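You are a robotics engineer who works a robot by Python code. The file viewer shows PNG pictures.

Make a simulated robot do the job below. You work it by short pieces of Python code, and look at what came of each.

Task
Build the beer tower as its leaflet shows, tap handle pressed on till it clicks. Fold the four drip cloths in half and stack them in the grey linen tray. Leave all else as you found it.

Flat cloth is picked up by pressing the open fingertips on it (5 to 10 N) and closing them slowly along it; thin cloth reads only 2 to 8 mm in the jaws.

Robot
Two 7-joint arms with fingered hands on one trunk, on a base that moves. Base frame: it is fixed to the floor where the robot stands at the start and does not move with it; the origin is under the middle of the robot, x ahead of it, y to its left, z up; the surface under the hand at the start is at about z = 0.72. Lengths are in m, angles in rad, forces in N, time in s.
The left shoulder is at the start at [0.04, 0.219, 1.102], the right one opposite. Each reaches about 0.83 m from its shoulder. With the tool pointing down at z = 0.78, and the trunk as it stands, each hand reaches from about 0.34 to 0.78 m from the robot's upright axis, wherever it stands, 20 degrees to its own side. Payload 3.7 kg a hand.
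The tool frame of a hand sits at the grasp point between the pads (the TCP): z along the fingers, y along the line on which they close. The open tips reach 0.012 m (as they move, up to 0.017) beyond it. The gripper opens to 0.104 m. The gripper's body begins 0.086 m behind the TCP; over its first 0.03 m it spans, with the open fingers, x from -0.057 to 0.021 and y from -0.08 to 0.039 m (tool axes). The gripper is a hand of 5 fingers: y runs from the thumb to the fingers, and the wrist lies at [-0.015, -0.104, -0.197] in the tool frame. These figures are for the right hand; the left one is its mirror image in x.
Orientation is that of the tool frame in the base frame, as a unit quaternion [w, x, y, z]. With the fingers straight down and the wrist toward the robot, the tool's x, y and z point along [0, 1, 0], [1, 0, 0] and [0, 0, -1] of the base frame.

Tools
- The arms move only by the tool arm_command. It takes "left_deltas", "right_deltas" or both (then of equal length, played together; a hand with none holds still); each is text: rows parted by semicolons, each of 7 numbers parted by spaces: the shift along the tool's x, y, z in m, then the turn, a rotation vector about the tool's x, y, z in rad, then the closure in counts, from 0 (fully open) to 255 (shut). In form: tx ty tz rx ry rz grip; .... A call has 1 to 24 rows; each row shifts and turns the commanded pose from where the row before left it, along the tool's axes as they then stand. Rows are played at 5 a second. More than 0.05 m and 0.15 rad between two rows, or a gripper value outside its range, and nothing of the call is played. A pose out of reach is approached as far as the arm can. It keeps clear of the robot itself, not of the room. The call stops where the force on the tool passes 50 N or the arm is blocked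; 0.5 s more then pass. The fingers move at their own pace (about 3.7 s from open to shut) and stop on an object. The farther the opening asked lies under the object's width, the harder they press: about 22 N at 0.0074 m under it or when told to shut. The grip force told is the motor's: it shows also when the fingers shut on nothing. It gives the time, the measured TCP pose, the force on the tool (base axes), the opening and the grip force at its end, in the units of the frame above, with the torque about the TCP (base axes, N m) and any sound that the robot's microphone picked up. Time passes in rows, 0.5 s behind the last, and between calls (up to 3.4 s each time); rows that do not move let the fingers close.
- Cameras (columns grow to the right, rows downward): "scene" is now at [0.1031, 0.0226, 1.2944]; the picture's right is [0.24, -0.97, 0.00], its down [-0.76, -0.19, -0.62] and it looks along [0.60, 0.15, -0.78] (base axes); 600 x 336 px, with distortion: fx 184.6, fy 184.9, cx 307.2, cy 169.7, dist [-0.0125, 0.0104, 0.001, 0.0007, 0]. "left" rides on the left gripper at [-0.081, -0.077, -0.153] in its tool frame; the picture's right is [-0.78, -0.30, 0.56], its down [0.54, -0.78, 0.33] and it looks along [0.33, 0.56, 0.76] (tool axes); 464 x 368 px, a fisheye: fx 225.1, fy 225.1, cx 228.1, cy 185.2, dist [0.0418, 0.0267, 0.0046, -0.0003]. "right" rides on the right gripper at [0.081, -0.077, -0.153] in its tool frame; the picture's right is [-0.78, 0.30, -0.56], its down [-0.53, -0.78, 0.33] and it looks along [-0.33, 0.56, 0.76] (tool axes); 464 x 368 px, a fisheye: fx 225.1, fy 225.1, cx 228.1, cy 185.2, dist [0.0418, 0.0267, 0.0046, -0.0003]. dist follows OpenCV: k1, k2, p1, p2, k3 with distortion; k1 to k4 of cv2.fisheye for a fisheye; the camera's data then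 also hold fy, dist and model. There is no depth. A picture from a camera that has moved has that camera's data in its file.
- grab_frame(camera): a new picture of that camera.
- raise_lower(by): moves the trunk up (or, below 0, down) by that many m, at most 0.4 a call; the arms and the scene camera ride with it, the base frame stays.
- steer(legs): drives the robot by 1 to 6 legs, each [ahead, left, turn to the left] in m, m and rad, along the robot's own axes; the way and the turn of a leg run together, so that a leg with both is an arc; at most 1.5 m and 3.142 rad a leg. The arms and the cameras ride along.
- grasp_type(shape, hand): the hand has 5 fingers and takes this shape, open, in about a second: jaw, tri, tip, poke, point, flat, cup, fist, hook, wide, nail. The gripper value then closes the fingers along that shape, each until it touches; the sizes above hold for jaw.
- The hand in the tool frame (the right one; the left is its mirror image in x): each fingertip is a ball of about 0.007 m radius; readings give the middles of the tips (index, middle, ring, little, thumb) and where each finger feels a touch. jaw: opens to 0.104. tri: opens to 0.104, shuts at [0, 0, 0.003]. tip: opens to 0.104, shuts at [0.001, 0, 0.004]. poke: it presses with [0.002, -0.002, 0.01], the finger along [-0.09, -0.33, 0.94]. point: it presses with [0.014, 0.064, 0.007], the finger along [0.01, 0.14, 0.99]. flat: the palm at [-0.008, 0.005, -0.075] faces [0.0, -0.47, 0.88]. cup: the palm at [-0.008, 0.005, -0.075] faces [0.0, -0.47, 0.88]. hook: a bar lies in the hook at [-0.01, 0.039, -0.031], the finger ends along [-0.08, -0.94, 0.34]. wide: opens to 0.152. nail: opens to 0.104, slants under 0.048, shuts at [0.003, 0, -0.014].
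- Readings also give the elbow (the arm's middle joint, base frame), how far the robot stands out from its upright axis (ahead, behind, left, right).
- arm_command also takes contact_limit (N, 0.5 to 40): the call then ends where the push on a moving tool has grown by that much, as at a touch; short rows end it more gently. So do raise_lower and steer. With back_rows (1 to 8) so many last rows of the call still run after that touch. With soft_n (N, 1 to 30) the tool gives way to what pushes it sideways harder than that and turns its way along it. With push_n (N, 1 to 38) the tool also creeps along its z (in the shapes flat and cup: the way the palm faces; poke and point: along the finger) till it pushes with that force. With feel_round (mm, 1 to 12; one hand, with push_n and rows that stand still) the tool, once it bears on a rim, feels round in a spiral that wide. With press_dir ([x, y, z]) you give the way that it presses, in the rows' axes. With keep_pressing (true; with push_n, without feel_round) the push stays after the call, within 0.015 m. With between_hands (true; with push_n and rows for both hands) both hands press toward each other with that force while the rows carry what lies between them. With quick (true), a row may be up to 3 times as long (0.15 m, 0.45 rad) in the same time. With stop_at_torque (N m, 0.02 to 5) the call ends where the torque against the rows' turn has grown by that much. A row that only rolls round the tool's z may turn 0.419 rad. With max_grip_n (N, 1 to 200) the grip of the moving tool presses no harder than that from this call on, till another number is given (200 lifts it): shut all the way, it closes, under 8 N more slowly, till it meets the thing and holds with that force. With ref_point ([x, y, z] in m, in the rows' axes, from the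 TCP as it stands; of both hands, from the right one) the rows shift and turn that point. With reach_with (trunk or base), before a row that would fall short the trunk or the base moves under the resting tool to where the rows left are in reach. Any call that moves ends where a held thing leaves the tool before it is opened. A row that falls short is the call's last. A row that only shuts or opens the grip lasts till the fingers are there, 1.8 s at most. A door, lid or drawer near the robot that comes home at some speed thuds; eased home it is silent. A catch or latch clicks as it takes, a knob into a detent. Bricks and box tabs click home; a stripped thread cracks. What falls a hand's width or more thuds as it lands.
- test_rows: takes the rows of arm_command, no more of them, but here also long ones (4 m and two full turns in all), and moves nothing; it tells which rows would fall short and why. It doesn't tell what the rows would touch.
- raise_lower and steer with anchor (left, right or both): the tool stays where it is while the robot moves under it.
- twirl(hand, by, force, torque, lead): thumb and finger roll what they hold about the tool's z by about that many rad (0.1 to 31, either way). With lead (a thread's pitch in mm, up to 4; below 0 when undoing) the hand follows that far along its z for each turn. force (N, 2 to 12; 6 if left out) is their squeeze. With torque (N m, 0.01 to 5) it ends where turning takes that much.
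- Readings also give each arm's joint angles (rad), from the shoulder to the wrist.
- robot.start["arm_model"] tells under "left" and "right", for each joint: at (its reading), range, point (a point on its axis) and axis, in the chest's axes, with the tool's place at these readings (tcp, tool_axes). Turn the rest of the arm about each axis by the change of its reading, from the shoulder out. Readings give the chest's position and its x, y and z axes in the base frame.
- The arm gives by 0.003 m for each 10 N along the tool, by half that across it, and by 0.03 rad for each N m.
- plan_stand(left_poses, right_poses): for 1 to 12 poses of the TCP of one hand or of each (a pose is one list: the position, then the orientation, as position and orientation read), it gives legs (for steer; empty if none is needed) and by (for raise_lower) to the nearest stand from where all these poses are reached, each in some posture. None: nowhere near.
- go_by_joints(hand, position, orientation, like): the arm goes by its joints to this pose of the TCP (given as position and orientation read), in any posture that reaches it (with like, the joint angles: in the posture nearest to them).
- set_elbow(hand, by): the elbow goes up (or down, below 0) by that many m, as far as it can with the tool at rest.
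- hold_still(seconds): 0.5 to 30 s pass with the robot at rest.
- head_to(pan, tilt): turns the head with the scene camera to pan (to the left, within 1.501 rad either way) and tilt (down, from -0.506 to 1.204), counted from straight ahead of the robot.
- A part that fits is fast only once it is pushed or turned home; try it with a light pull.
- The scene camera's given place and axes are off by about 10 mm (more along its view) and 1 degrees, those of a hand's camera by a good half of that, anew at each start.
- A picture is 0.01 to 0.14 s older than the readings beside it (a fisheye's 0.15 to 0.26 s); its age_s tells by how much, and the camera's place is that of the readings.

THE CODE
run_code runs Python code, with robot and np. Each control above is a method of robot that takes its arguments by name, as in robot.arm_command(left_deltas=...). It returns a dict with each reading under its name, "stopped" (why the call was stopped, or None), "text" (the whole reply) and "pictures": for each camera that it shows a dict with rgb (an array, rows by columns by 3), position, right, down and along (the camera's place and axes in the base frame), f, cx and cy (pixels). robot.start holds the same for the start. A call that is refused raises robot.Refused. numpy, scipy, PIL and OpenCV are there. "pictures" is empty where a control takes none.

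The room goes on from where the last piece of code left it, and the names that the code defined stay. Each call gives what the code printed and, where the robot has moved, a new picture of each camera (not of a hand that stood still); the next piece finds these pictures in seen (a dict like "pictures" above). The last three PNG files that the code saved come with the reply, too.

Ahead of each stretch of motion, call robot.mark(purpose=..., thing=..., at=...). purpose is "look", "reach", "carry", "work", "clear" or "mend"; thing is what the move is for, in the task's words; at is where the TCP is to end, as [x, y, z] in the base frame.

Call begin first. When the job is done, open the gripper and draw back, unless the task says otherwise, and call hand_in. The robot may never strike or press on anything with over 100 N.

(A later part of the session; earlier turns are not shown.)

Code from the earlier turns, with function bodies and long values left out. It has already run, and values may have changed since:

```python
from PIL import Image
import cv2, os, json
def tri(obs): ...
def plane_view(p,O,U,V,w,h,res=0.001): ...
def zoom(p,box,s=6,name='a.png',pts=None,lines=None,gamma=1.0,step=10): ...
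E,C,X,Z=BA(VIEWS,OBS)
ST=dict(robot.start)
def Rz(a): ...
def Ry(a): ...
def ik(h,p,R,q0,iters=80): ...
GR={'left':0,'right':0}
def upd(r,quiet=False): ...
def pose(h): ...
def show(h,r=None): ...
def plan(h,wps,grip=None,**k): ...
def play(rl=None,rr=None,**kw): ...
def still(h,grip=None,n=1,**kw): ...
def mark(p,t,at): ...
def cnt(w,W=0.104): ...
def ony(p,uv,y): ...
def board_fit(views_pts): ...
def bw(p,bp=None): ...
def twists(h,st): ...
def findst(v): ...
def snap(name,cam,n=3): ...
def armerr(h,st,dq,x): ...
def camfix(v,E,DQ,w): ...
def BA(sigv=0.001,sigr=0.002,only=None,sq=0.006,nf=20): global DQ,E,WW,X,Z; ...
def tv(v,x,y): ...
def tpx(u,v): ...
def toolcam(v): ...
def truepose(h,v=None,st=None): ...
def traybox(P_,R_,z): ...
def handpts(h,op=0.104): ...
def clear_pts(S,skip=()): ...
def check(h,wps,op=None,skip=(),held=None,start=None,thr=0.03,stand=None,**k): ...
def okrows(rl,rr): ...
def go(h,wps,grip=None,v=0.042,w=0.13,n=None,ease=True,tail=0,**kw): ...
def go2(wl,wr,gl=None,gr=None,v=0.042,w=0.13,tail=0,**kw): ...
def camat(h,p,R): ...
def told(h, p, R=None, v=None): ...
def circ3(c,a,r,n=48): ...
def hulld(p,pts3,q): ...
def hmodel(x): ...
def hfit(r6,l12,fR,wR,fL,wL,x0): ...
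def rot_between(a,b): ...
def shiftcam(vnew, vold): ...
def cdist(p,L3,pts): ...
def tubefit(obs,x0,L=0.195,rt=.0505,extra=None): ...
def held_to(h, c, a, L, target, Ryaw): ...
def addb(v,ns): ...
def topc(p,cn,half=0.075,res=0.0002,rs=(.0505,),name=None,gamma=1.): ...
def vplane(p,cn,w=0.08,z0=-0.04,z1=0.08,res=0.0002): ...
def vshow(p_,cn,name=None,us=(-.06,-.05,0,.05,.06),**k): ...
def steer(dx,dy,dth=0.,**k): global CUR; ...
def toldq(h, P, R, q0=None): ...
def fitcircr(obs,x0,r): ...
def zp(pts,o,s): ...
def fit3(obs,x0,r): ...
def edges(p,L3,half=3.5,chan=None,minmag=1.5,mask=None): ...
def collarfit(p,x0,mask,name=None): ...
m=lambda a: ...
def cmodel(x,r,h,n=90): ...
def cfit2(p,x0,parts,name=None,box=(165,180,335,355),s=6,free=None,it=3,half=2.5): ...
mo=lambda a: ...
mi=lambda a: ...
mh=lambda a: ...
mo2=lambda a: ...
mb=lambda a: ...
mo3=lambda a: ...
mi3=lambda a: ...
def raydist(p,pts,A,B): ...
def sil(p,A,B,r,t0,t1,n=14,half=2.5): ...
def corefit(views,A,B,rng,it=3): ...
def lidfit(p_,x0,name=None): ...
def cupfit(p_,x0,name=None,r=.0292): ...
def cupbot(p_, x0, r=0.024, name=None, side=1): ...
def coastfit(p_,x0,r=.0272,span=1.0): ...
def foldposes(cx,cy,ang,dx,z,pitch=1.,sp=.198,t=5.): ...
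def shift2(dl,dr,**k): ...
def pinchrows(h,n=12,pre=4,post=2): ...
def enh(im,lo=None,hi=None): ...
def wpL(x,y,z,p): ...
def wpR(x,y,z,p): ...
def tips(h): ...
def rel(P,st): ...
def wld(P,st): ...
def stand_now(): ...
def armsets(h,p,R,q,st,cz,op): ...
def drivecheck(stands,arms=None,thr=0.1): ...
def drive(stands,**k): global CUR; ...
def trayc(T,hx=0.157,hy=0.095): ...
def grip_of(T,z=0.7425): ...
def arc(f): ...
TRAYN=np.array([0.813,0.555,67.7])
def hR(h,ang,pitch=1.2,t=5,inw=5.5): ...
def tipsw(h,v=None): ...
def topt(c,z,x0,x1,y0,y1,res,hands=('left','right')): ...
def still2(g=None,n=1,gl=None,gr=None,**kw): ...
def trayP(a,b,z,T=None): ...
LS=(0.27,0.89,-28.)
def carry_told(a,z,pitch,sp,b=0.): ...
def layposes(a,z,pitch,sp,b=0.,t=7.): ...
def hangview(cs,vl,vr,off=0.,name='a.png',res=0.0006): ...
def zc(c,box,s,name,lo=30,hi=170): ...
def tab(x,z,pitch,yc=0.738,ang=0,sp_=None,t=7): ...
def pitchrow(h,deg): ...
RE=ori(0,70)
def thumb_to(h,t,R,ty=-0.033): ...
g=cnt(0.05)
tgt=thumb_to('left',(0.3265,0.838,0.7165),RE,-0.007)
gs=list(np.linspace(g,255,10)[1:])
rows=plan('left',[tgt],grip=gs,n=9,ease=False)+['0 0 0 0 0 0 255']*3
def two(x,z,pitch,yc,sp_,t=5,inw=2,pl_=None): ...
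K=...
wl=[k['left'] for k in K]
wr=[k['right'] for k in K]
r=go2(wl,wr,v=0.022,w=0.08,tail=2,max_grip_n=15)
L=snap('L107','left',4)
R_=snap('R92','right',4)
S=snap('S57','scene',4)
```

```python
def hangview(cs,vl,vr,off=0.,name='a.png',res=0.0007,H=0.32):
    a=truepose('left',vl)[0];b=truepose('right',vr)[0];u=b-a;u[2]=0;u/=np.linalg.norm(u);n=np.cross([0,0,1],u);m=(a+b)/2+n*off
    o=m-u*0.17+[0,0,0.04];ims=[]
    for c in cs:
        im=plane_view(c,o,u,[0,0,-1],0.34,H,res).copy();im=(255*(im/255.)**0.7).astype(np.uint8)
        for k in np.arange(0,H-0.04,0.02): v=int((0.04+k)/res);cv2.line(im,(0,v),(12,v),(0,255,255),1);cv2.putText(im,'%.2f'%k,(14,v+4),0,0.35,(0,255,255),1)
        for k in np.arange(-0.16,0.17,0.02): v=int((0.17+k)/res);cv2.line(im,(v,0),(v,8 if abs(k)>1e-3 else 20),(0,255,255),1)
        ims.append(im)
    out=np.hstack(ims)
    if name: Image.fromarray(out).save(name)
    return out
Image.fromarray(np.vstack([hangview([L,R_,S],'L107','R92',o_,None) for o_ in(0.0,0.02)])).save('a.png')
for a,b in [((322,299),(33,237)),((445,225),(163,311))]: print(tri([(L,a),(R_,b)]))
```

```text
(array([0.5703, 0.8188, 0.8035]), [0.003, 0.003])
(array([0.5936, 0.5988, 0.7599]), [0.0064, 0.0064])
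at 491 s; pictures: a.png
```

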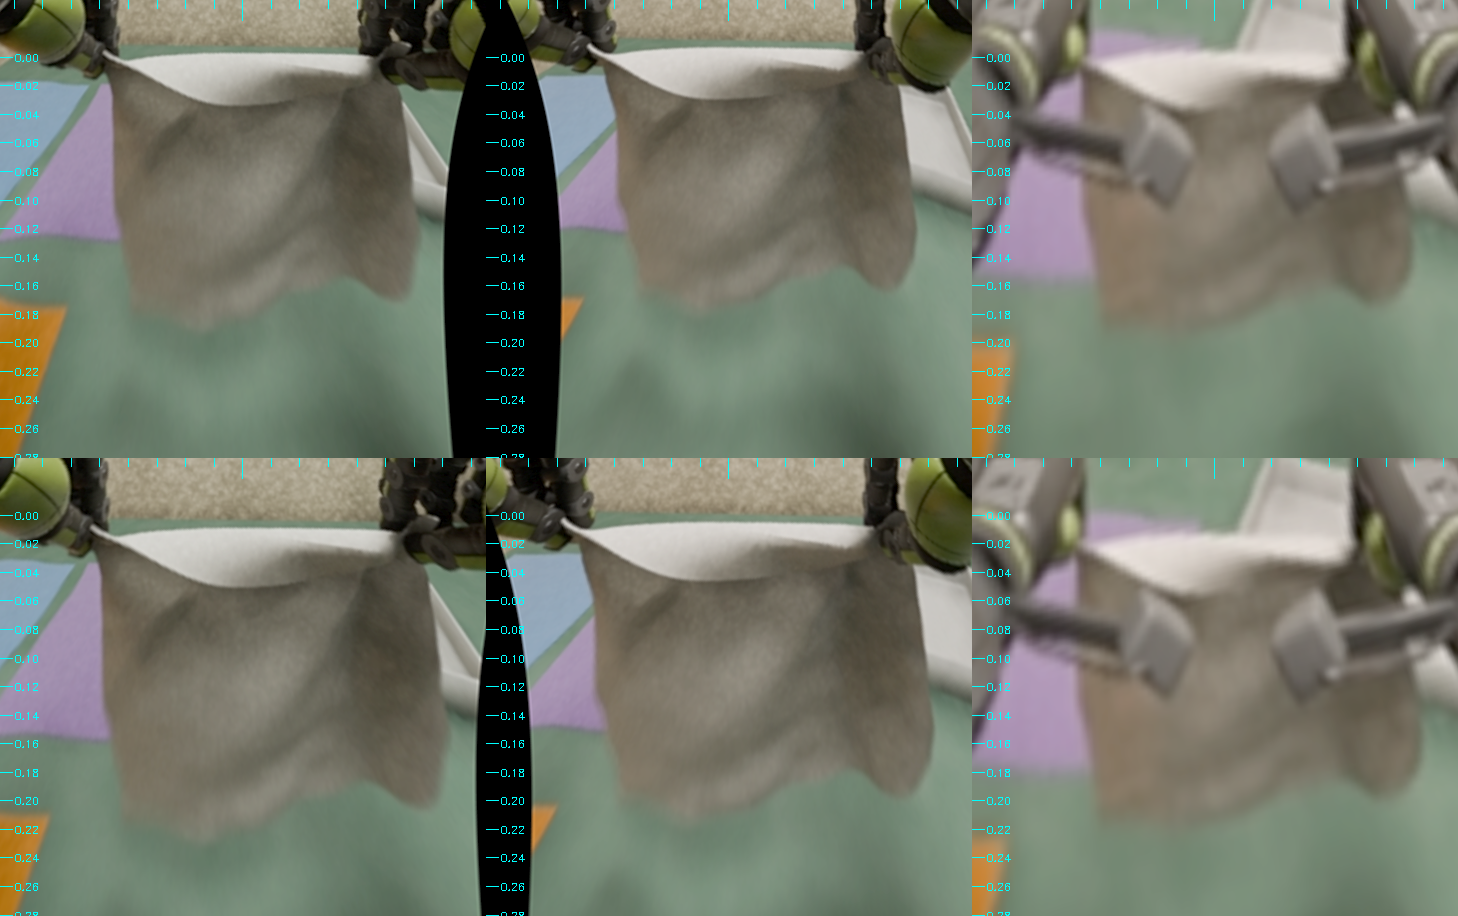

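```python
def lay2(a,z,pitch,sp=0.2,b=0.,t=5.,da=0.,dz=0.,inw=2,T=None):
    T=TRAYN if T is None else T;an=T[2]-90;o={}
    for h,s in(('left',1),('right',-1)):
        o[h]=(trayP(a+(da if s<0 else 0),b+s*sp/2,z+(dz if s<0 else 0),T),Rz(an)@Ry(-pitch)@hR(h,0,0,t,inw))
    return o
PATH=[(0.0,1.01,32),(0.03,0.95,28),(-0.03,0.885,22),(-0.08,0.83,18),(-0.04,0.82,14),(0.01,0.795,10),(0.042,0.752,8)]
cz=ST['chest position'][2]
for LS_ in [(0.27,0.89,-28),(0.28,0.88,-28)]:
    for h in('left','right'):
        w=[lay2(*a)[h] for a in PATH]
        Rb=Rz(LS_[2]);cp=np.array([LS_[0],LS_[1],cz])
        q,e=ik(h,Rb.T@(w[0][0]-cp),Rb.T@w[0][1],np.array(ST[h+'_joint angles']),200)
        sh=wld([0.04,0.219 if h=='left' else -0.219,cz],LS_)
        print(q.round(2),round(e,4),[round(float(np.linalg.norm(p+R@[0.015*(1 if h=='left' else -1),-0.104,-0.197]-sh)),3) for p,R in w],end=' ');check(h,w[1:],start=(*w[0],q),stand=(*LS_,cz),thr=0.07,skip=('table',))
def carry2(*a,**k):
    s0=stand_now();o=lay2(*a,**k)
    return {h:toldq(h,wld(rel(o[h][0],LS),s0),Rz(s0[2]-LS[2])@o[h][1]) for h in o}
o=carry2(-0.02,1.015,32)
el=check('left',[o['left']]);er=check('right',[o['right']],thr=0.08)
drivecheck([LS],{'left':el,'right':er})
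drivecheck([LS])
```

```text
[ 0.77  0.24 -0.78  1.73 -0.15 -1.26  0.9 ] 0.0 [0.427, 0.472, 0.448, 0.437, 0.476, 0.533, 0.582] left n 20 ik err 0.0 q [ 0.86  0.06 -0.97  0.75  0.16 -0.72  0.94] elbow [0.628 0.951 1.006] {}
[ 0.71  0.44 -0.56  1.72  0.25 -0.97  0.56] 0.0 [0.429, 0.478, 0.45, 0.434, 0.478, 0.54, 0.592] right n 20 ik err 0.0 q [ 0.88  0.16 -0.8   0.64  0.59 -0.55  0.26] elbow [0.406 0.526 1.014] {'arm-collar': (0.064, 4)}
[ 0.75  0.26 -0.77  1.79 -0.15 -1.29  0.9 ] 0.0 [0.413, 0.458, 0.435, 0.424, 0.464, 0.521, 0.57] left n 20 ik err 0.0 q [ 0.81  0.11 -0.93  0.87  0.13 -0.78  0.94] elbow [0.635 0.959 0.994] {}
[ 0.68  0.44 -0.56  1.77  0.23 -1.    0.58] 0.0 [0.416, 0.465, 0.437, 0.423, 0.467, 0.528, 0.58] right n 20 ik err 0.0 q [ 0.82  0.2  -0.8   0.77  0.51 -0.6   0.35] elbow [0.4   0.511 1.001] {'arm-tube': (0.066, 18), 'arm-collar': (0.062, 4)}
left n 3 ik err 0.0 q [ 0.74  0.26 -0.78  1.84 -0.16 -1.32  0.9 ] elbow [0.245 1.031 0.985] {}
right n 4 ik err 0.0 q [ 0.68  0.47 -0.56  1.82  0.24 -1.02  0.59] elbow [0.218 0.392 0.99 ] {}
{'right-arm-tube': (0.098, np.float64(1.0)), 'right-arm-collar': (0.086, np.float64(0.93)), 'right-arm-lid': (0.094, np.float64(0.93))}
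{}
at 491 s; pictures: none, as the robot has not moved
```

```python
LS=(0.28,0.88,-28.)
o=carry2(-0.01,1.015,32)
mark('carry','white drip cloth',trayP(-0.01,0,1.015))
r=go2([o['left']],[o['right']],v=0.02)
r=drive([LS]);show('left');show('right')
r=upd(robot.hold_still(seconds=0.8))
L=snap('L108','left',4);R_=snap('R93','right',4);S=snap('S58','scene',4)
def trayview(c,z,res=0.0006,w=0.38,h=0.28,T=None,rect=True):
    T=TRAYN if T is None else T;Rt=Rz(T[2]-90)
    im=plane_view(c,trayP(h/2,w/2,z,T),Rt@[0,-1,0],Rt@[-1,0,0],w,h,res).copy();ov=im.copy()
    for a in np.arange(-0.15,0.151,0.05):
        v=int(round((h/2-a)/res));u=int(round((w/2-a)/res))
        cv2.line(ov,(0,v),(im.shape[1],v),(255,255,0),1);cv2.line(ov,(u,0),(u,im.shape[0]),(255,255,0),1)
        cv2.putText(im,'%.2f'%a,(2,v-2),0,0.4,(0,255,255),1);cv2.putText(im,'%.2f'%a,(u+2,12),0,0.4,(0,255,255),1)
    return cv2.addWeighted(im,0.8,ov,0.2,0)
Image.fromarray(np.hstack([trayview(c,0.76,0.0007) for c in(L,R_,S)])).save('a.png')
hangview([L,R_,S],'L108','R93',0.02,'b.png');None
```

```text
left p [0.583  0.8044 1.0169] F [0.1, 0.3, 1.1] T [-0.05, 0.14, -0.15] open 0.0 gf 14.9 elbow [0.24, 1.0349, 0.9831] q [0.73, 0.267, -0.778, 1.862, -0.168, -1.328, 0.897] t 492.7
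right p [0.6054 0.6132 1.0155] F [-0.8, 0.6, -0.3] T [0.0, -0.07, -0.07] open 0.0035 gf 15.1 elbow [0.215, 0.396, 0.9889] q [0.672, 0.459, -0.56, 1.836, 0.23, -1.04, 0.593] t 492.7
    left joints allow a turn about the tool's z of: [4.189, -1.396]
    right joints allow a turn about the tool's z of: [2.094, -3.665]
[[ 0.26   0.202 -0.49 ]]
robot [  0.2846   0.8765 -28.3614] t 495.6 []
left p [0.8386 0.6441 1.017 ] F [0.6, 0.6, 0.7] T [-0.02, 0.13, -0.18] open 0.0 gf 14.8 elbow [0.6451, 1.0101, 0.9829] q [0.73, 0.267, -0.778, 1.862, -0.169, -1.328, 0.897] t 495.6
right p [0.7679 0.4654 1.0156] F [-0.1, 1.2, -0.3] T [-0.06, -0.05, -0.12] open 0.0035 gf 14.9 elbow [0.321, 0.4589, 0.989] q [0.672, 0.457, -0.562, 1.836, 0.23, -1.04, 0.593] t 495.6
at 498 s; pictures: scene, right, left, a.png, b.png
```

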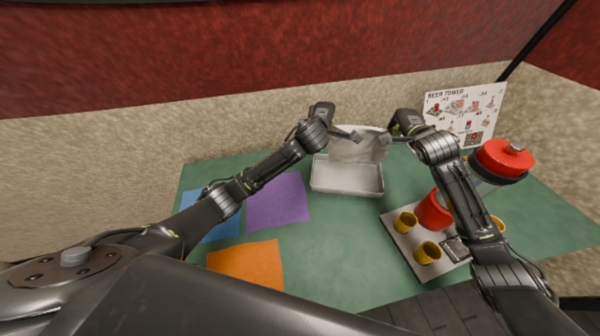

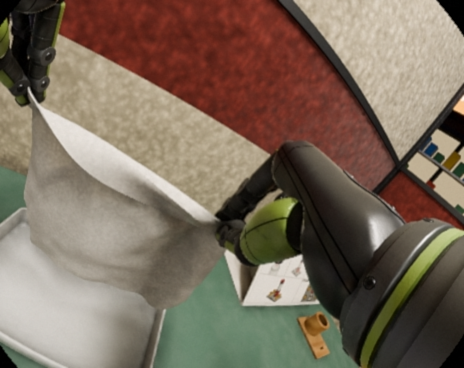

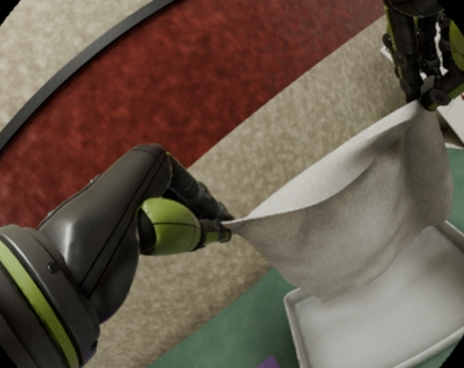

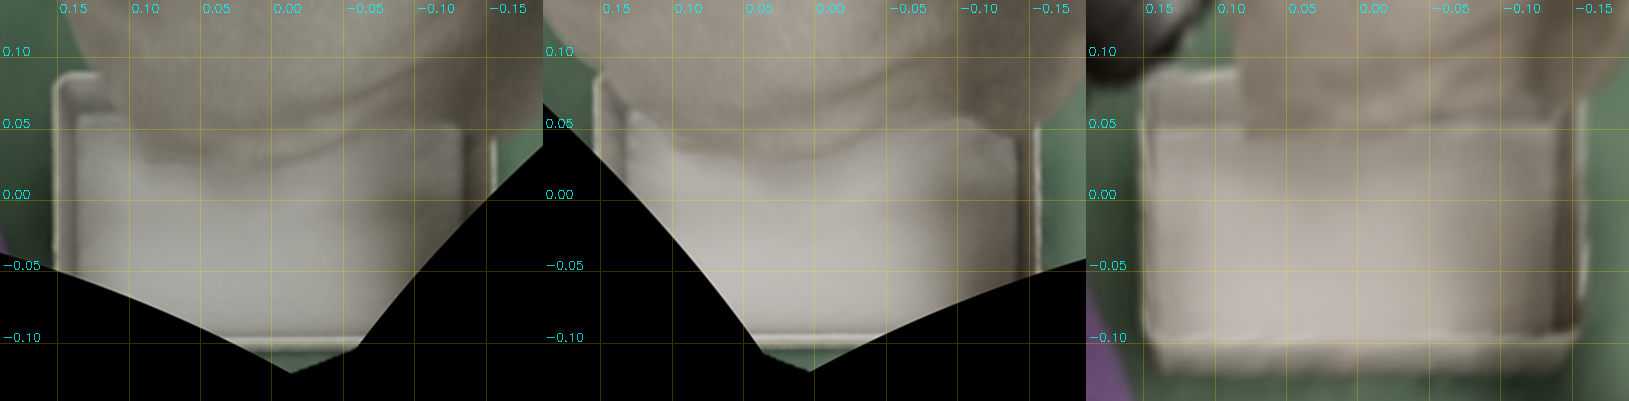

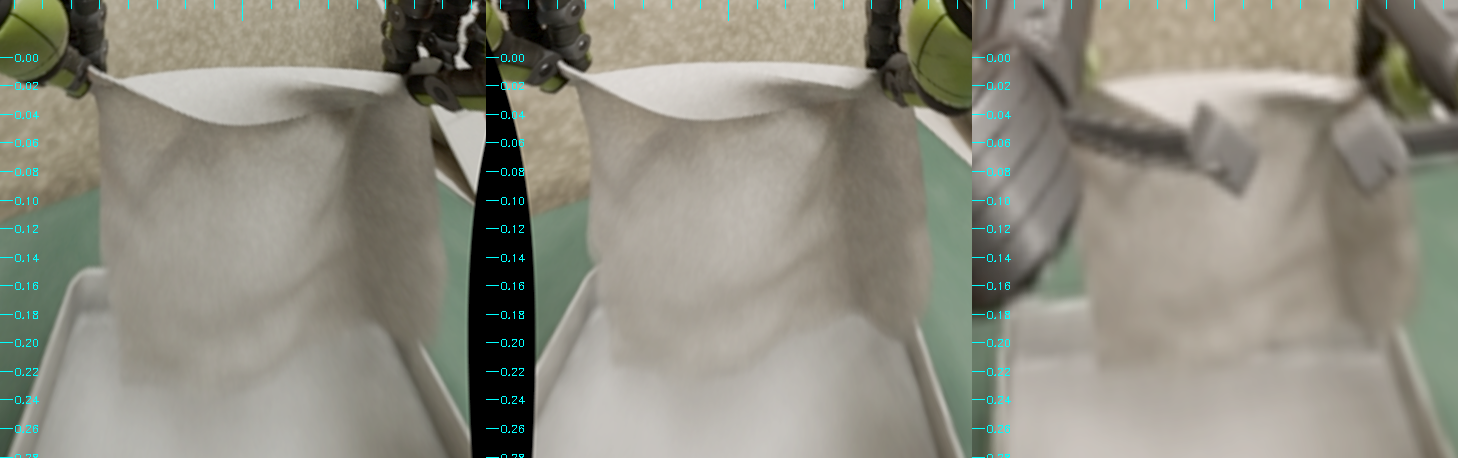

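```python
TRAYN=np.array([*(trayP(-0.005,-0.002,0)[:2]),67.7]);print(TRAYN)
def told2(*a,**k):
    o=lay2(*a,**k);return {h:toldq(h,*o[h]) for h in o}
def run2(K,**k): return go2([x['left'] for x in K],[x['right'] for x in K],**k)
K=[told2(0.032,0.972,29,b=0.017,dz=-0.006),told2(0.03,0.94,27,b=0.017,dz=-0.012),told2(-0.025,0.888,22,b=0.017,dz=-0.015),told2(-0.082,0.832,18,b=0.017,dz=-0.015)]
mark('work','white drip cloth',trayP(-0.082,0.017,0.832))
r=run2(K,v=0.016,tail=1)
L=snap('L109','left',4);R_=snap('R94','right',4);S=snap('S59','scene',4)
Image.fromarray(np.hstack([trayview(c,0.726,0.0007) for c in(L,R_,S)])).save('a.png')
Image.fromarray(np.hstack([L['rgb'],R_['rgb']]).astype(np.uint8)).resize((1392,552)).save('b.png')
```

```text
[ 0.8076  0.555  67.7   ]
left p [0.7719 0.6896 0.8348] F [0.3, -0.3, 1.0] T [0.02, 0.13, -0.09] open 0.0 gf 14.7 elbow [0.5801, 1.0679, 0.9298] q [0.401, 0.337, -0.838, 1.827, -0.223, -1.204, 1.031] t 502.0
right p [0.7017 0.5113 0.8171] F [-0.2, 1.1, 0.0] T [-0.03, -0.06, -0.03] open 0.0035 gf 14.8 elbow [0.251, 0.501, 0.9361] q [0.337, 0.449, -0.635, 1.756, 0.091, -0.89, 0.668] t 502.0
    left joints allow a turn about the tool's z of: [4.363, -1.047]
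    right joints allow a turn about the tool's z of: [1.222, -3.665]
at 502 s; pictures: scene, right, left, a.png, b.png
```

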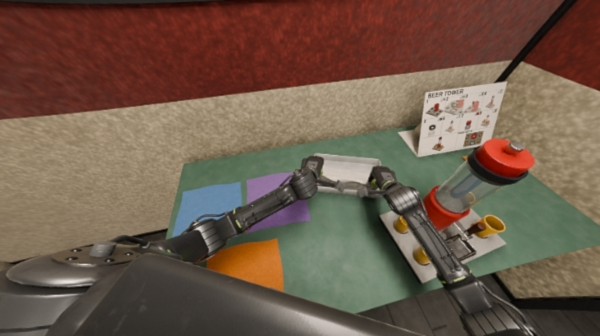

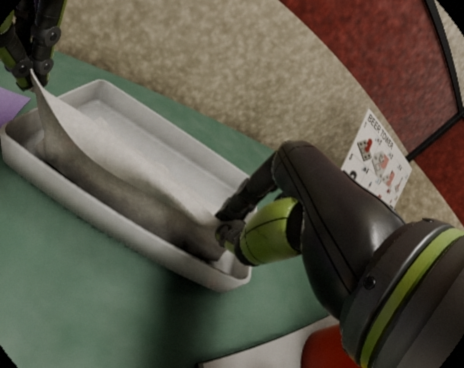

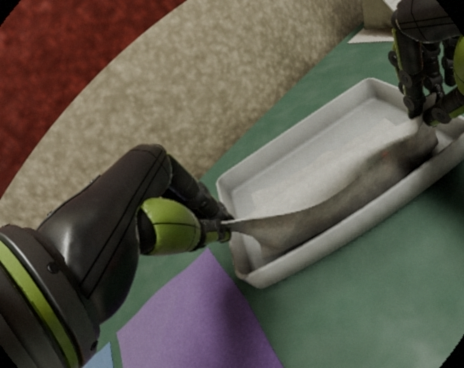

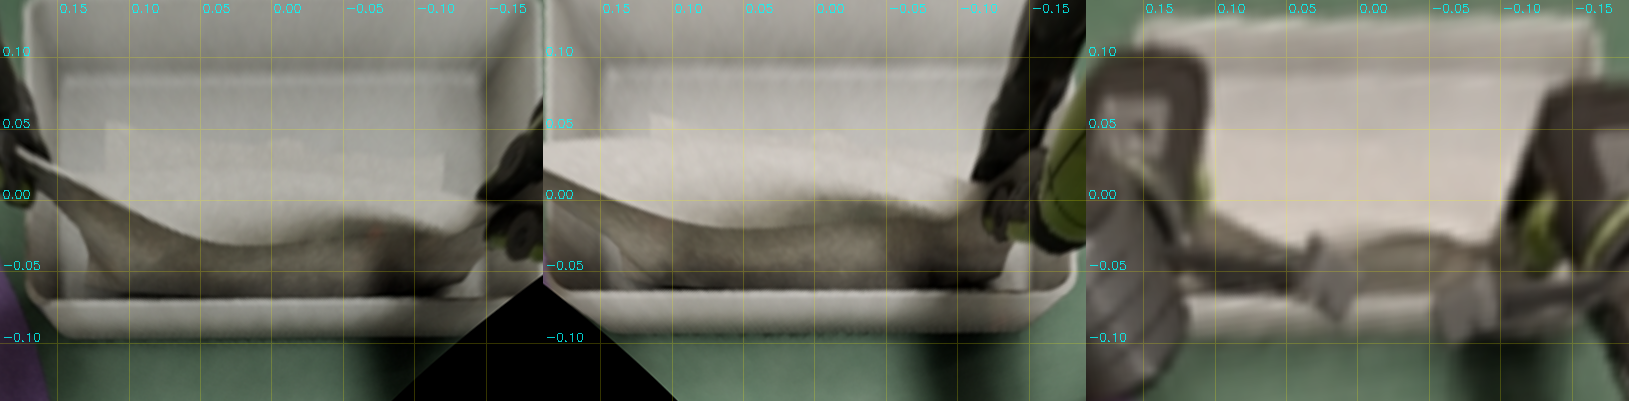

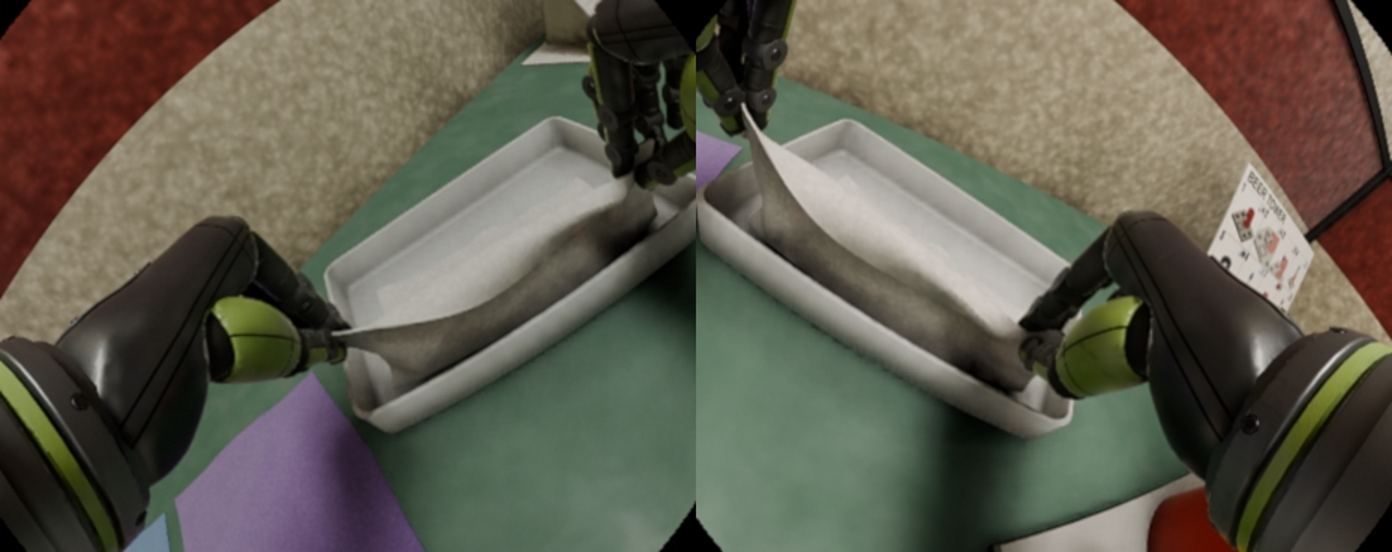

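```python
K=[told2(-0.045,0.826,15,b=0.012,da=-0.012,dz=-0.016,sp=0.199),told2(0.0,0.80,11,b=0.006,da=-0.025,dz=-0.013,sp=0.198),told2(0.03,0.772,8,b=0.001,da=-0.035,dz=-0.006,sp=0.197),told2(0.045,0.748,5,b=-0.001,da=-0.04,sp=0.196)]
mark('work','white drip cloth',trayP(0.025,0,0.748))
r=run2(K,v=0.014,tail=1)
L=snap('L110','left',4);R_=snap('R95','right',4);S=snap('S60','scene',4)
Image.fromarray(np.hstack([trayview(c,0.728,0.0007) for c in(L,R_,S)])).save('a.png')
Image.fromarray(np.hstack([L['rgb'],R_['rgb']]).astype(np.uint8)).resize((1392,552)).save('b.png')
```

```text
left p [0.884  0.6223 0.7508] F [-0.1, -0.4, 1.0] T [0.03, 0.06, -0.03] open 0.0 gf 6.7 elbow [0.6252, 0.9482, 0.9842] q [0.757, 0.063, -0.785, 0.888, 0.093, -0.827, 0.817] t 505.6
right p [0.7765 0.4636 0.7487] F [0.4, 2.5, 1.2] T [-0.07, -0.01, -0.01] open 0.002 gf 15.0 elbow [0.36, 0.5049, 0.973] q [0.677, 0.271, -0.717, 1.065, 0.417, -0.778, 0.407] t 505.6
    right_touch: [-, -, -, [-0.0484, 0.0083, -0.0195], -]
    left joints allow a turn about the tool's z of: [0.524, -0.698]
    right joints allow a turn about the tool's z of: [1.396, -0.873]
at 506 s; pictures: scene, right, left, a.png, b.png
```

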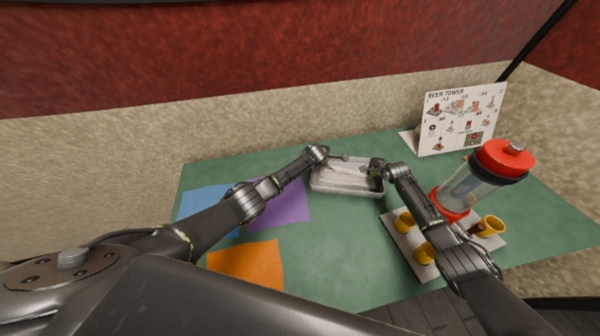

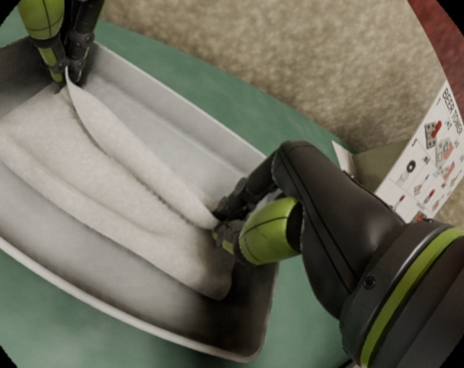

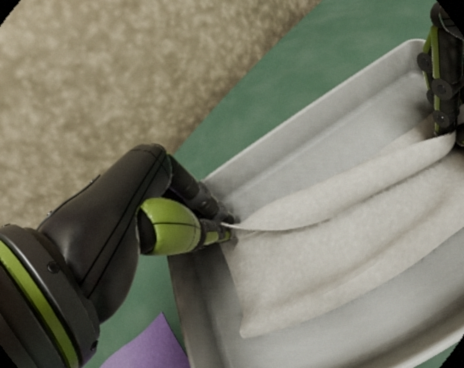

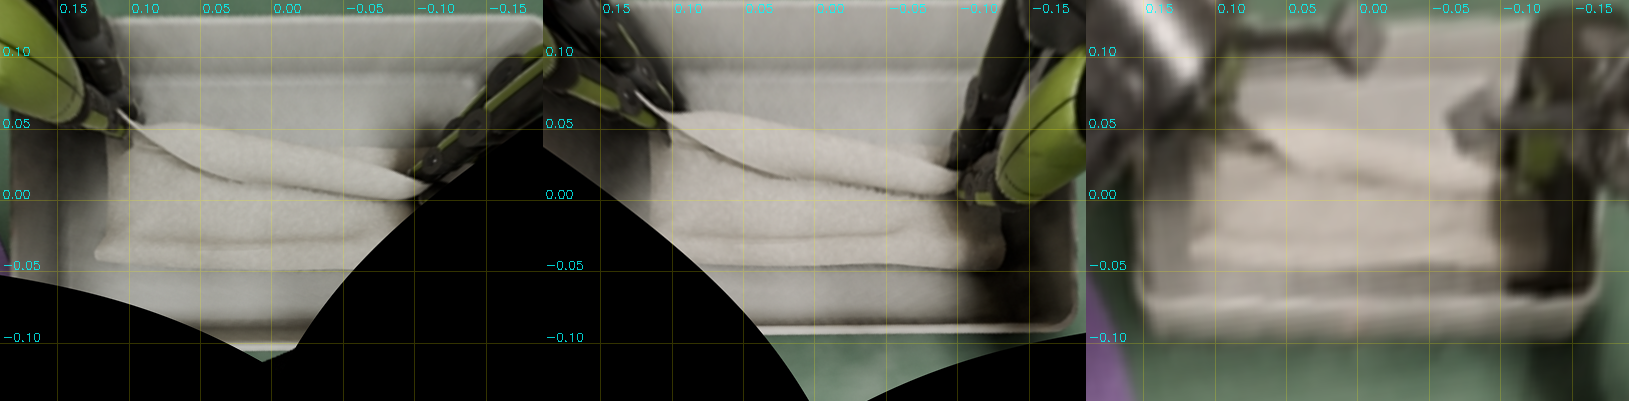

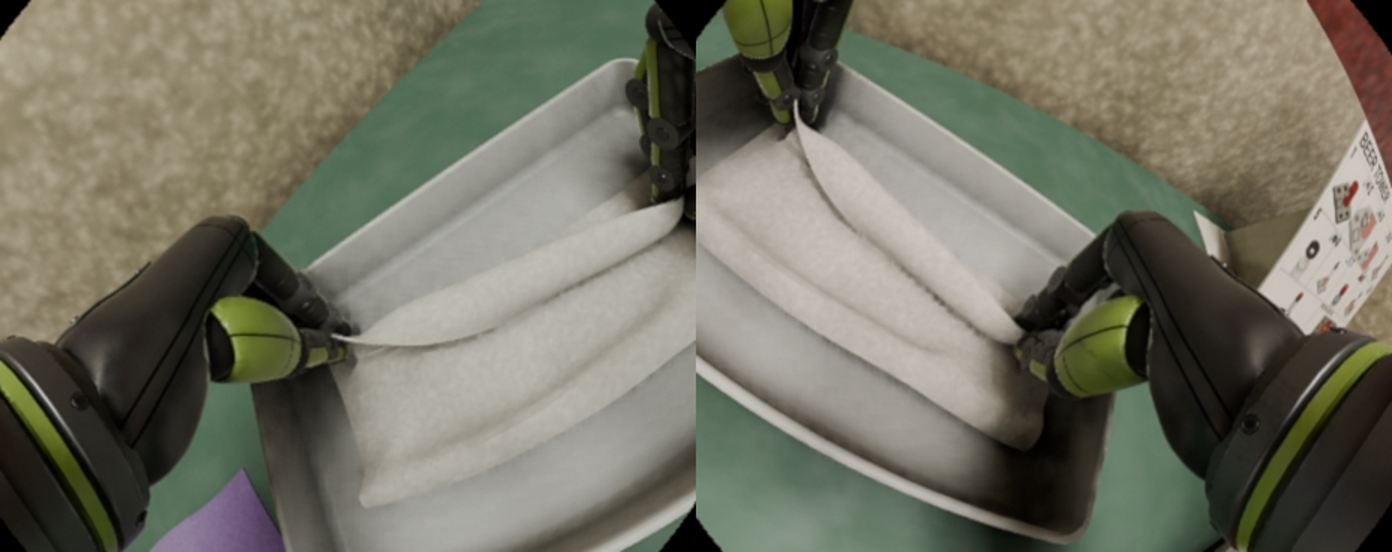

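```python
g=cnt(0.026)
mark('clear','white drip cloth',trayP(-0.02,0,0.85))
r=run2([told2(0.052,0.756,3,b=0.001,da=-0.036,sp=0.192)],gl=g,gr=g,tail=3)
r=run2([told2(0.055,0.785,5,b=0.001,da=-0.03,sp=0.195),told2(0.0,0.85,8,b=0.0,sp=0.23)],v=0.025,tail=1)
L=snap('L111','left',5);R_=snap('R96','right',5);S=snap('S61','scene',4)
Image.fromarray(np.hstack([trayview(c,0.728,0.0005,w=0.34,h=0.22) for c in(L,R_)])).save('a.png')
Image.fromarray(np.hstack([L['rgb'],R_['rgb']]).astype(np.uint8)).resize((1392,552)).save('b.png')
```

```text
left p [0.8906 0.6196 0.7581] F [-1.6, 0.9, 1.5] T [0.04, 0.05, -0.01] open 0.0295 gf 0.1 elbow [0.6319, 0.939, 0.9951] q [0.803, 0.047, -0.771, 0.834, 0.159, -0.845, 0.763] t 507.0
right p [0.7873 0.4613 0.7554] F [-0.6, -0.2, 0.0] T [0.01, -0.1, 0.0] open 0.0265 gf 0.1 elbow [0.3761, 0.5058, 0.9839] q [0.735, 0.241, -0.719, 0.99, 0.469, -0.803, 0.367] t 507.0
    left_mean force: [-1.35, 0.56, 1.42]
    left_touch: [-, [0.0105, 0.0443, -0.0054], -, -, -]
    right_mean force: [-0.15, 0.0, -0.12]
    left joints allow a turn about the tool's z of: [0.698, -0.698]
    right joints allow a turn about the tool's z of: [1.222, -0.698]
left p [0.8483 0.6569 0.8523] F [0.2, 0.1, 1.0] T [0.06, 0.09, -0.03] open 0.0283 gf 0.0 elbow [0.6338, 1.01, 0.972] q [0.682, 0.25, -0.77, 1.491, 0.122, -1.218, 0.846] t 509.6
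right p [0.7654 0.4504 0.8511] F [-0.4, -0.1, -0.1] T [0.01, -0.07, -0.01] open 0.0265 gf 0.0 elbow [0.34, 0.4691, 0.9892] q [0.709, 0.403, -0.677, 1.401, 0.459, -1.019, 0.469] t 509.6
    left joints allow a turn about the tool's z of: [1.92, -1.745]
    right joints allow a turn about the tool's z of: [1.92, -1.396]
at 510 s; pictures: scene, right, left, a.png, b.png
```

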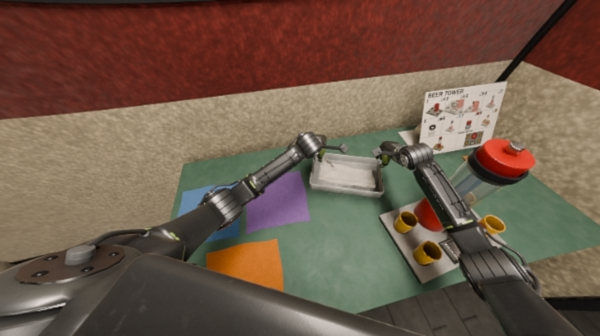

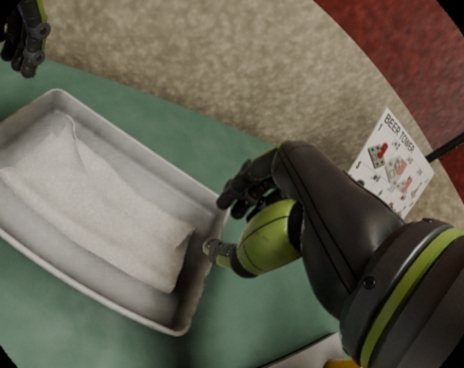

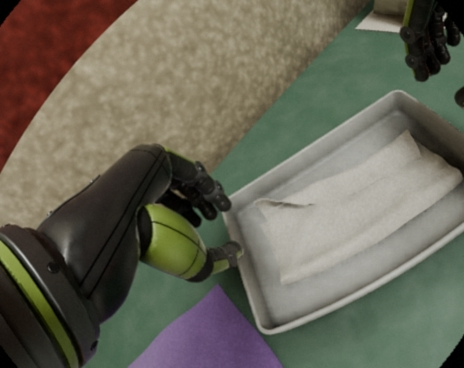

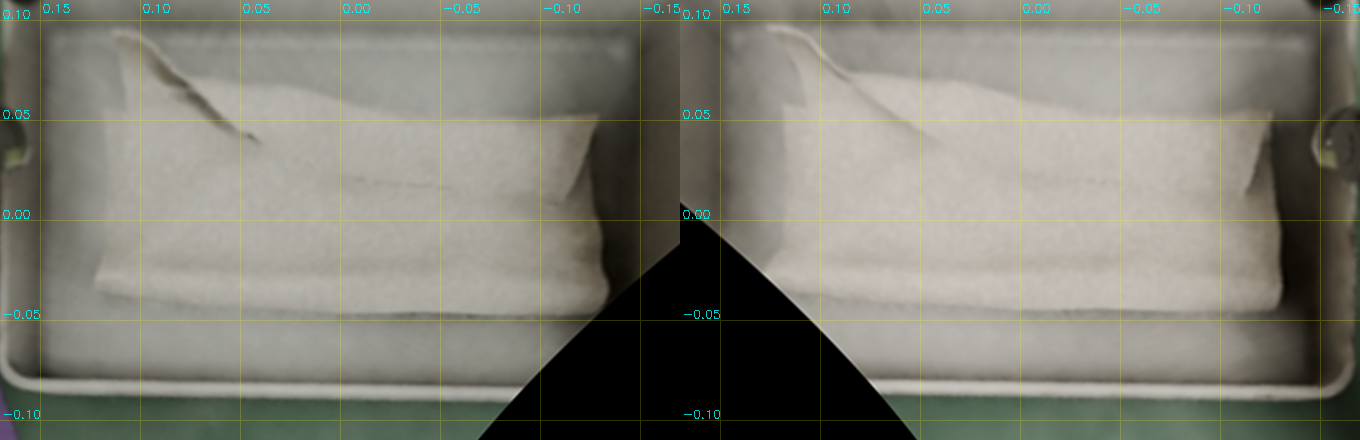

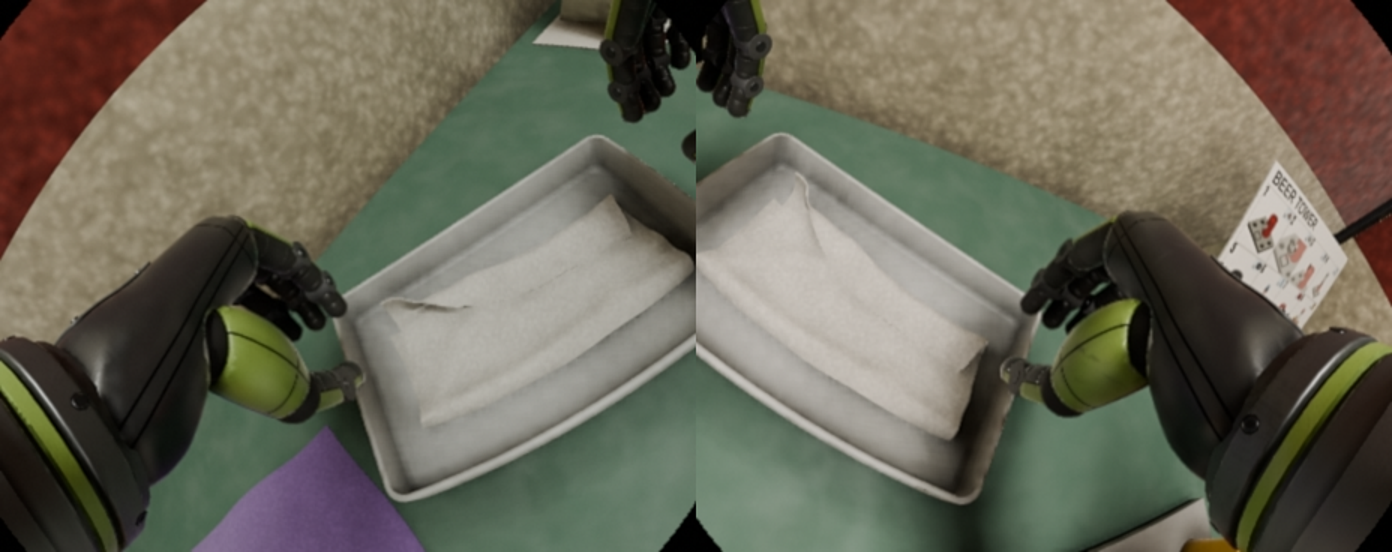

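```python
g=cnt(0.012)
def thumb2(a,z,bl,br,pitch=14,t=8,ty=-0.013,ar=None):
    o={};an=TRAYN[2]-90
    for h,b in(('left',bl),('right',br)):
        R=Rz(an)@Ry(-pitch)@hR(h,0,0,t,2);o[h]=toldq(h,trayP(a if h=='left' or ar is None else ar,b,z)-R@[0,ty,0.003],R)
    return o
K=[thumb2(0.002,0.775,0.088,-0.088),thumb2(0.002,0.7385,0.085,-0.085)]
print(np.linalg.norm(camat('left',*K[1]['left'])['position']-camat('right',*K[1]['right'])['position']))
mark('work','white drip cloth',trayP(-0.04,0,0.74))
r=run2(K,gl=g,gr=g,v=0.022)
r=still2(n=6,push_n=2.5)
```

```text
0.055704927002580625
left p [0.8493 0.6227 0.7473] F [0.4, 0.4, 1.1] T [0.05, 0.12, -0.06] open 0.0103 gf 0.0 elbow [0.5989, 0.985, 0.95] q [0.59, 0.129, -0.817, 1.131, -0.145, -0.777, 1.031] t 512.1
right p [0.7899 0.4726 0.7439] F [-0.6, 0.2, 0.1] T [-0.03, -0.07, -0.06] open 0.014 gf 0.1 elbow [0.3461, 0.515, 0.9589] q [0.604, 0.26, -0.691, 1.07, 0.326, -0.565, 0.463] t 512.1
    left joints allow a turn about the tool's z of: [0.698, -1.047]
    right joints allow a turn about the tool's z of: [1.571, -0.175]
left p [0.8495 0.6228 0.7452] F [0.8, 0.0, 1.0] T [0.08, 0.16, -0.07] open 0.0103 gf 0.1 elbow [0.5981, 0.985, 0.95] q [0.59, 0.126, -0.817, 1.121, -0.15, -0.768, 1.033] t 513.8
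right p [0.7916 0.4727 0.7406] F [0.2, 0.0, 3.4] T [-0.02, -0.02, -0.06] open 0.011 gf 0.1 elbow [0.3489, 0.517, 0.9601] q [0.609, 0.25, -0.693, 1.042, 0.328, -0.548, 0.457] t 513.8
    left_mean force: [0.51, 0.34, 1.1]
    right_mean force: [-0.34, 0.07, 0.88]
    left joints allow a turn about the tool's z of: [0.698, -1.047]
    right joints allow a turn about the tool's z of: [1.571, -0.175]
at 514 s; pictures: scene, right, left
```

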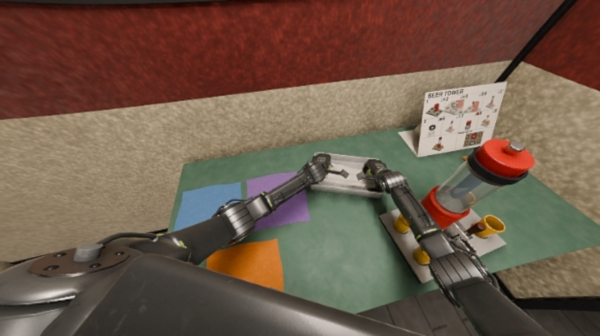

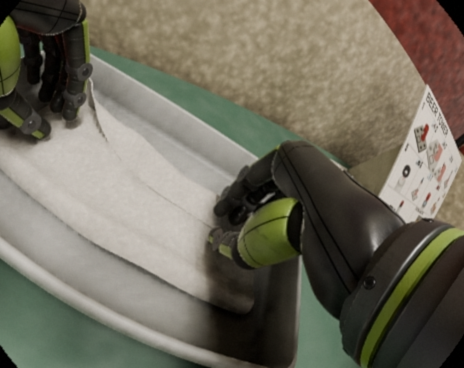

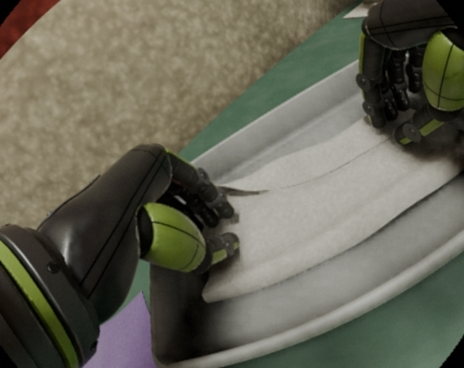

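```python
r=still('left',n=3,push_n=3.5)
def slide2(d,n,push,hands=('left','right'),pre=1):
    rows={}
    for h in hands:
        dd=np.array(d[h] if isinstance(d,dict) else d,float)
        v=pose(h)[1].T@(Rz(TRAYN[2]-90)@dd)/n;rows[h]=['0 0 0 0 0 0 %d'%GR[h]]*pre+['%.5f %.5f %.5f 0 0 0 %d'%(*v,GR[h])]*n
    r=play(rows.get('left'),rows.get('right'),push_n=push)
    for h in hands: show(h,r if h==hands[-1] else None)
    return r
r=slide2([-0.038,0,0],7,3.0)
L=snap('L112','left',4);R_=snap('R97','right',4)
Image.fromarray(np.hstack([trayview(c,0.728,0.0005,w=0.34,h=0.22) for c in(L,R_)])).save('a.png')
Image.fromarray(np.hstack([L['rgb'],R_['rgb']]).astype(np.uint8)).resize((1392,552)).save('b.png')
```

```text
left p [0.85   0.6218 0.7439] F [0.4, 0.4, 1.2] T [0.05, 0.13, -0.07] open 0.0103 gf 0.0 elbow [0.5979, 0.9829, 0.9499] q [0.592, 0.122, -0.815, 1.108, -0.152, -0.761, 1.035] t 514.6
    left_mean force: [0.5, 0.25, 1.11]
    right_mean force: [0.56, -0.04, 3.97]
    left joints allow a turn about the tool's z of: [0.698, -1.047]
left p [0.8161 0.6338 0.7411] F [2.0, 0.3, 6.4] T [0.06, 0.18, -0.11] open 0.012 gf 0.2 elbow [0.5801, 1.0039, 0.9341] q [0.496, 0.154, -0.813, 1.262, -0.211, -0.827, 1.061] t 516.8
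right p [0.7574 0.4869 0.7413] F [0.0, -0.2, 6.8] T [-0.02, -0.01, -0.05] open 0.0123 gf 0.1 elbow [0.3111, 0.517, 0.9419] q [0.487, 0.305, -0.656, 1.244, 0.253, -0.614, 0.515] t 516.8
    left joints allow a turn about the tool's z of: [0.873, -0.873]
    right joints allow a turn about the tool's z of: [1.92, -0.349]
at 517 s; pictures: scene, right, left, a.png, b.png
```

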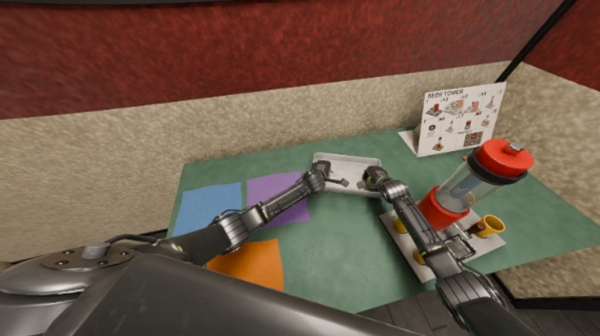

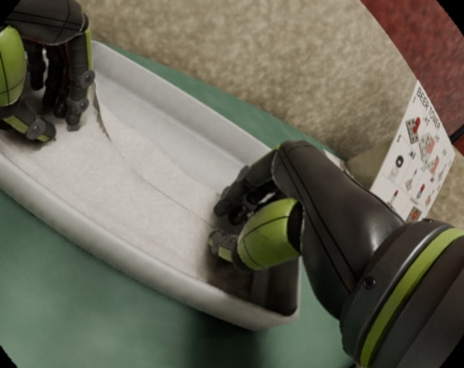

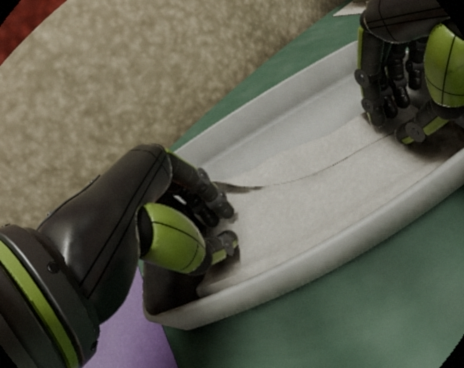

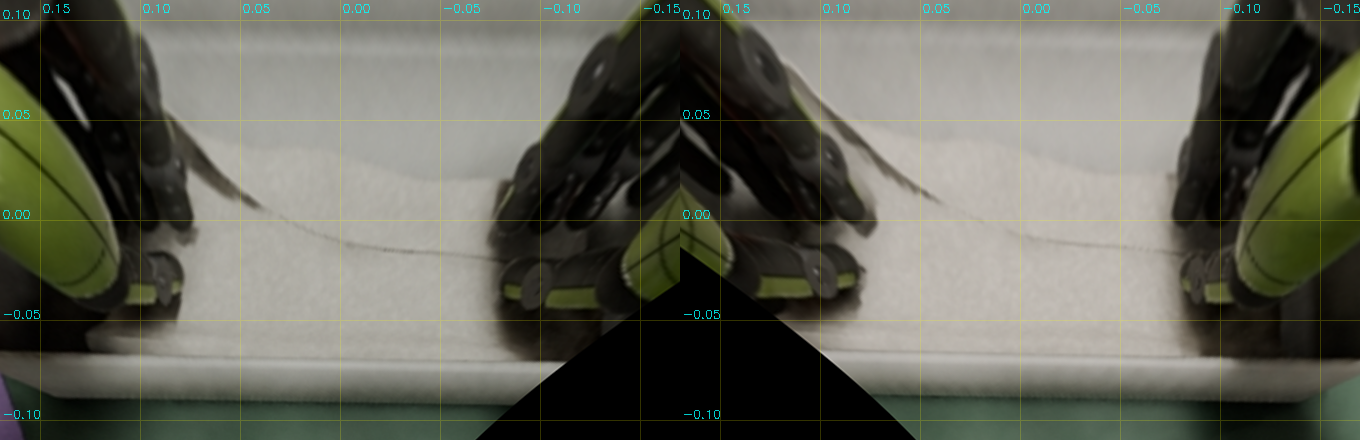

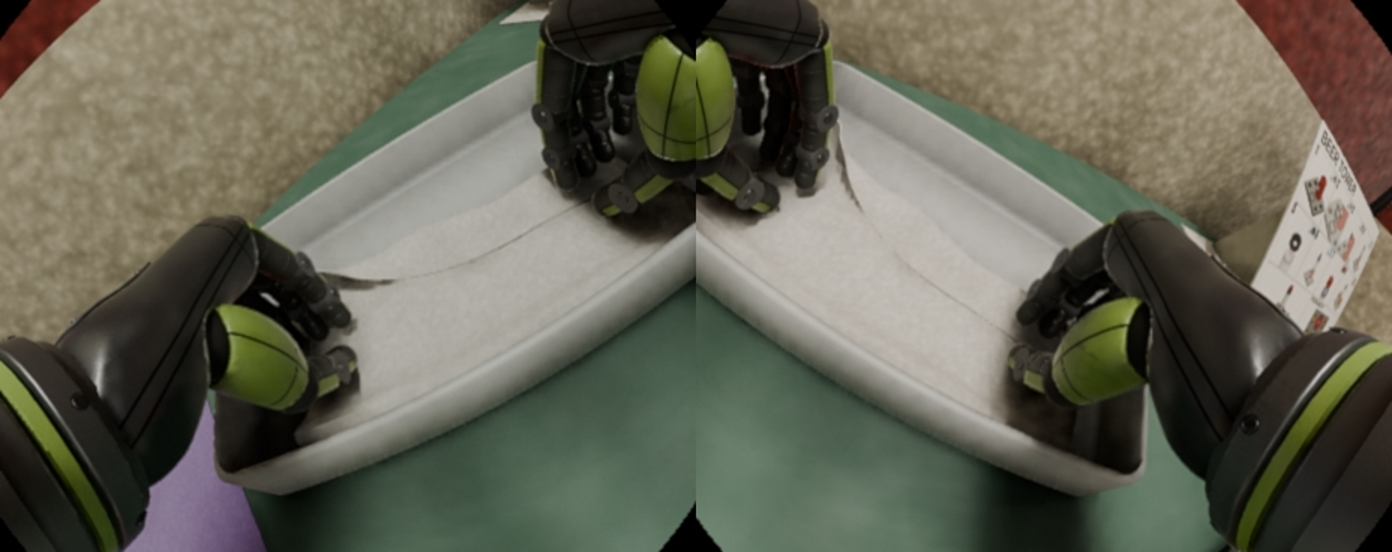

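```python
L=snap('L112','left',12);R_=snap('R97','right',12)
def chroma(im):
    f=cv2.GaussianBlur(im.astype(np.float32),(0,0),1.5);return np.clip(((f[...,0]-f[...,2])-np.median(f[...,0]-f[...,2]))*14+128,0,255).astype(np.uint8)
rows_=[]
for cs in[(C['L109'],C['R94']),(C['L111'],C['R96']),(L,R_)]:
    rows_.append(np.hstack([np.clip((trayview(c,0.727,0.0006,w=0.34,h=0.2).astype(float)-[110,110,105])*2.8,0,255).astype(np.uint8) for c in cs]))
Image.fromarray(np.vstack(rows_)).save('a.png')
```

```text
at 517 s; pictures: a.png
```

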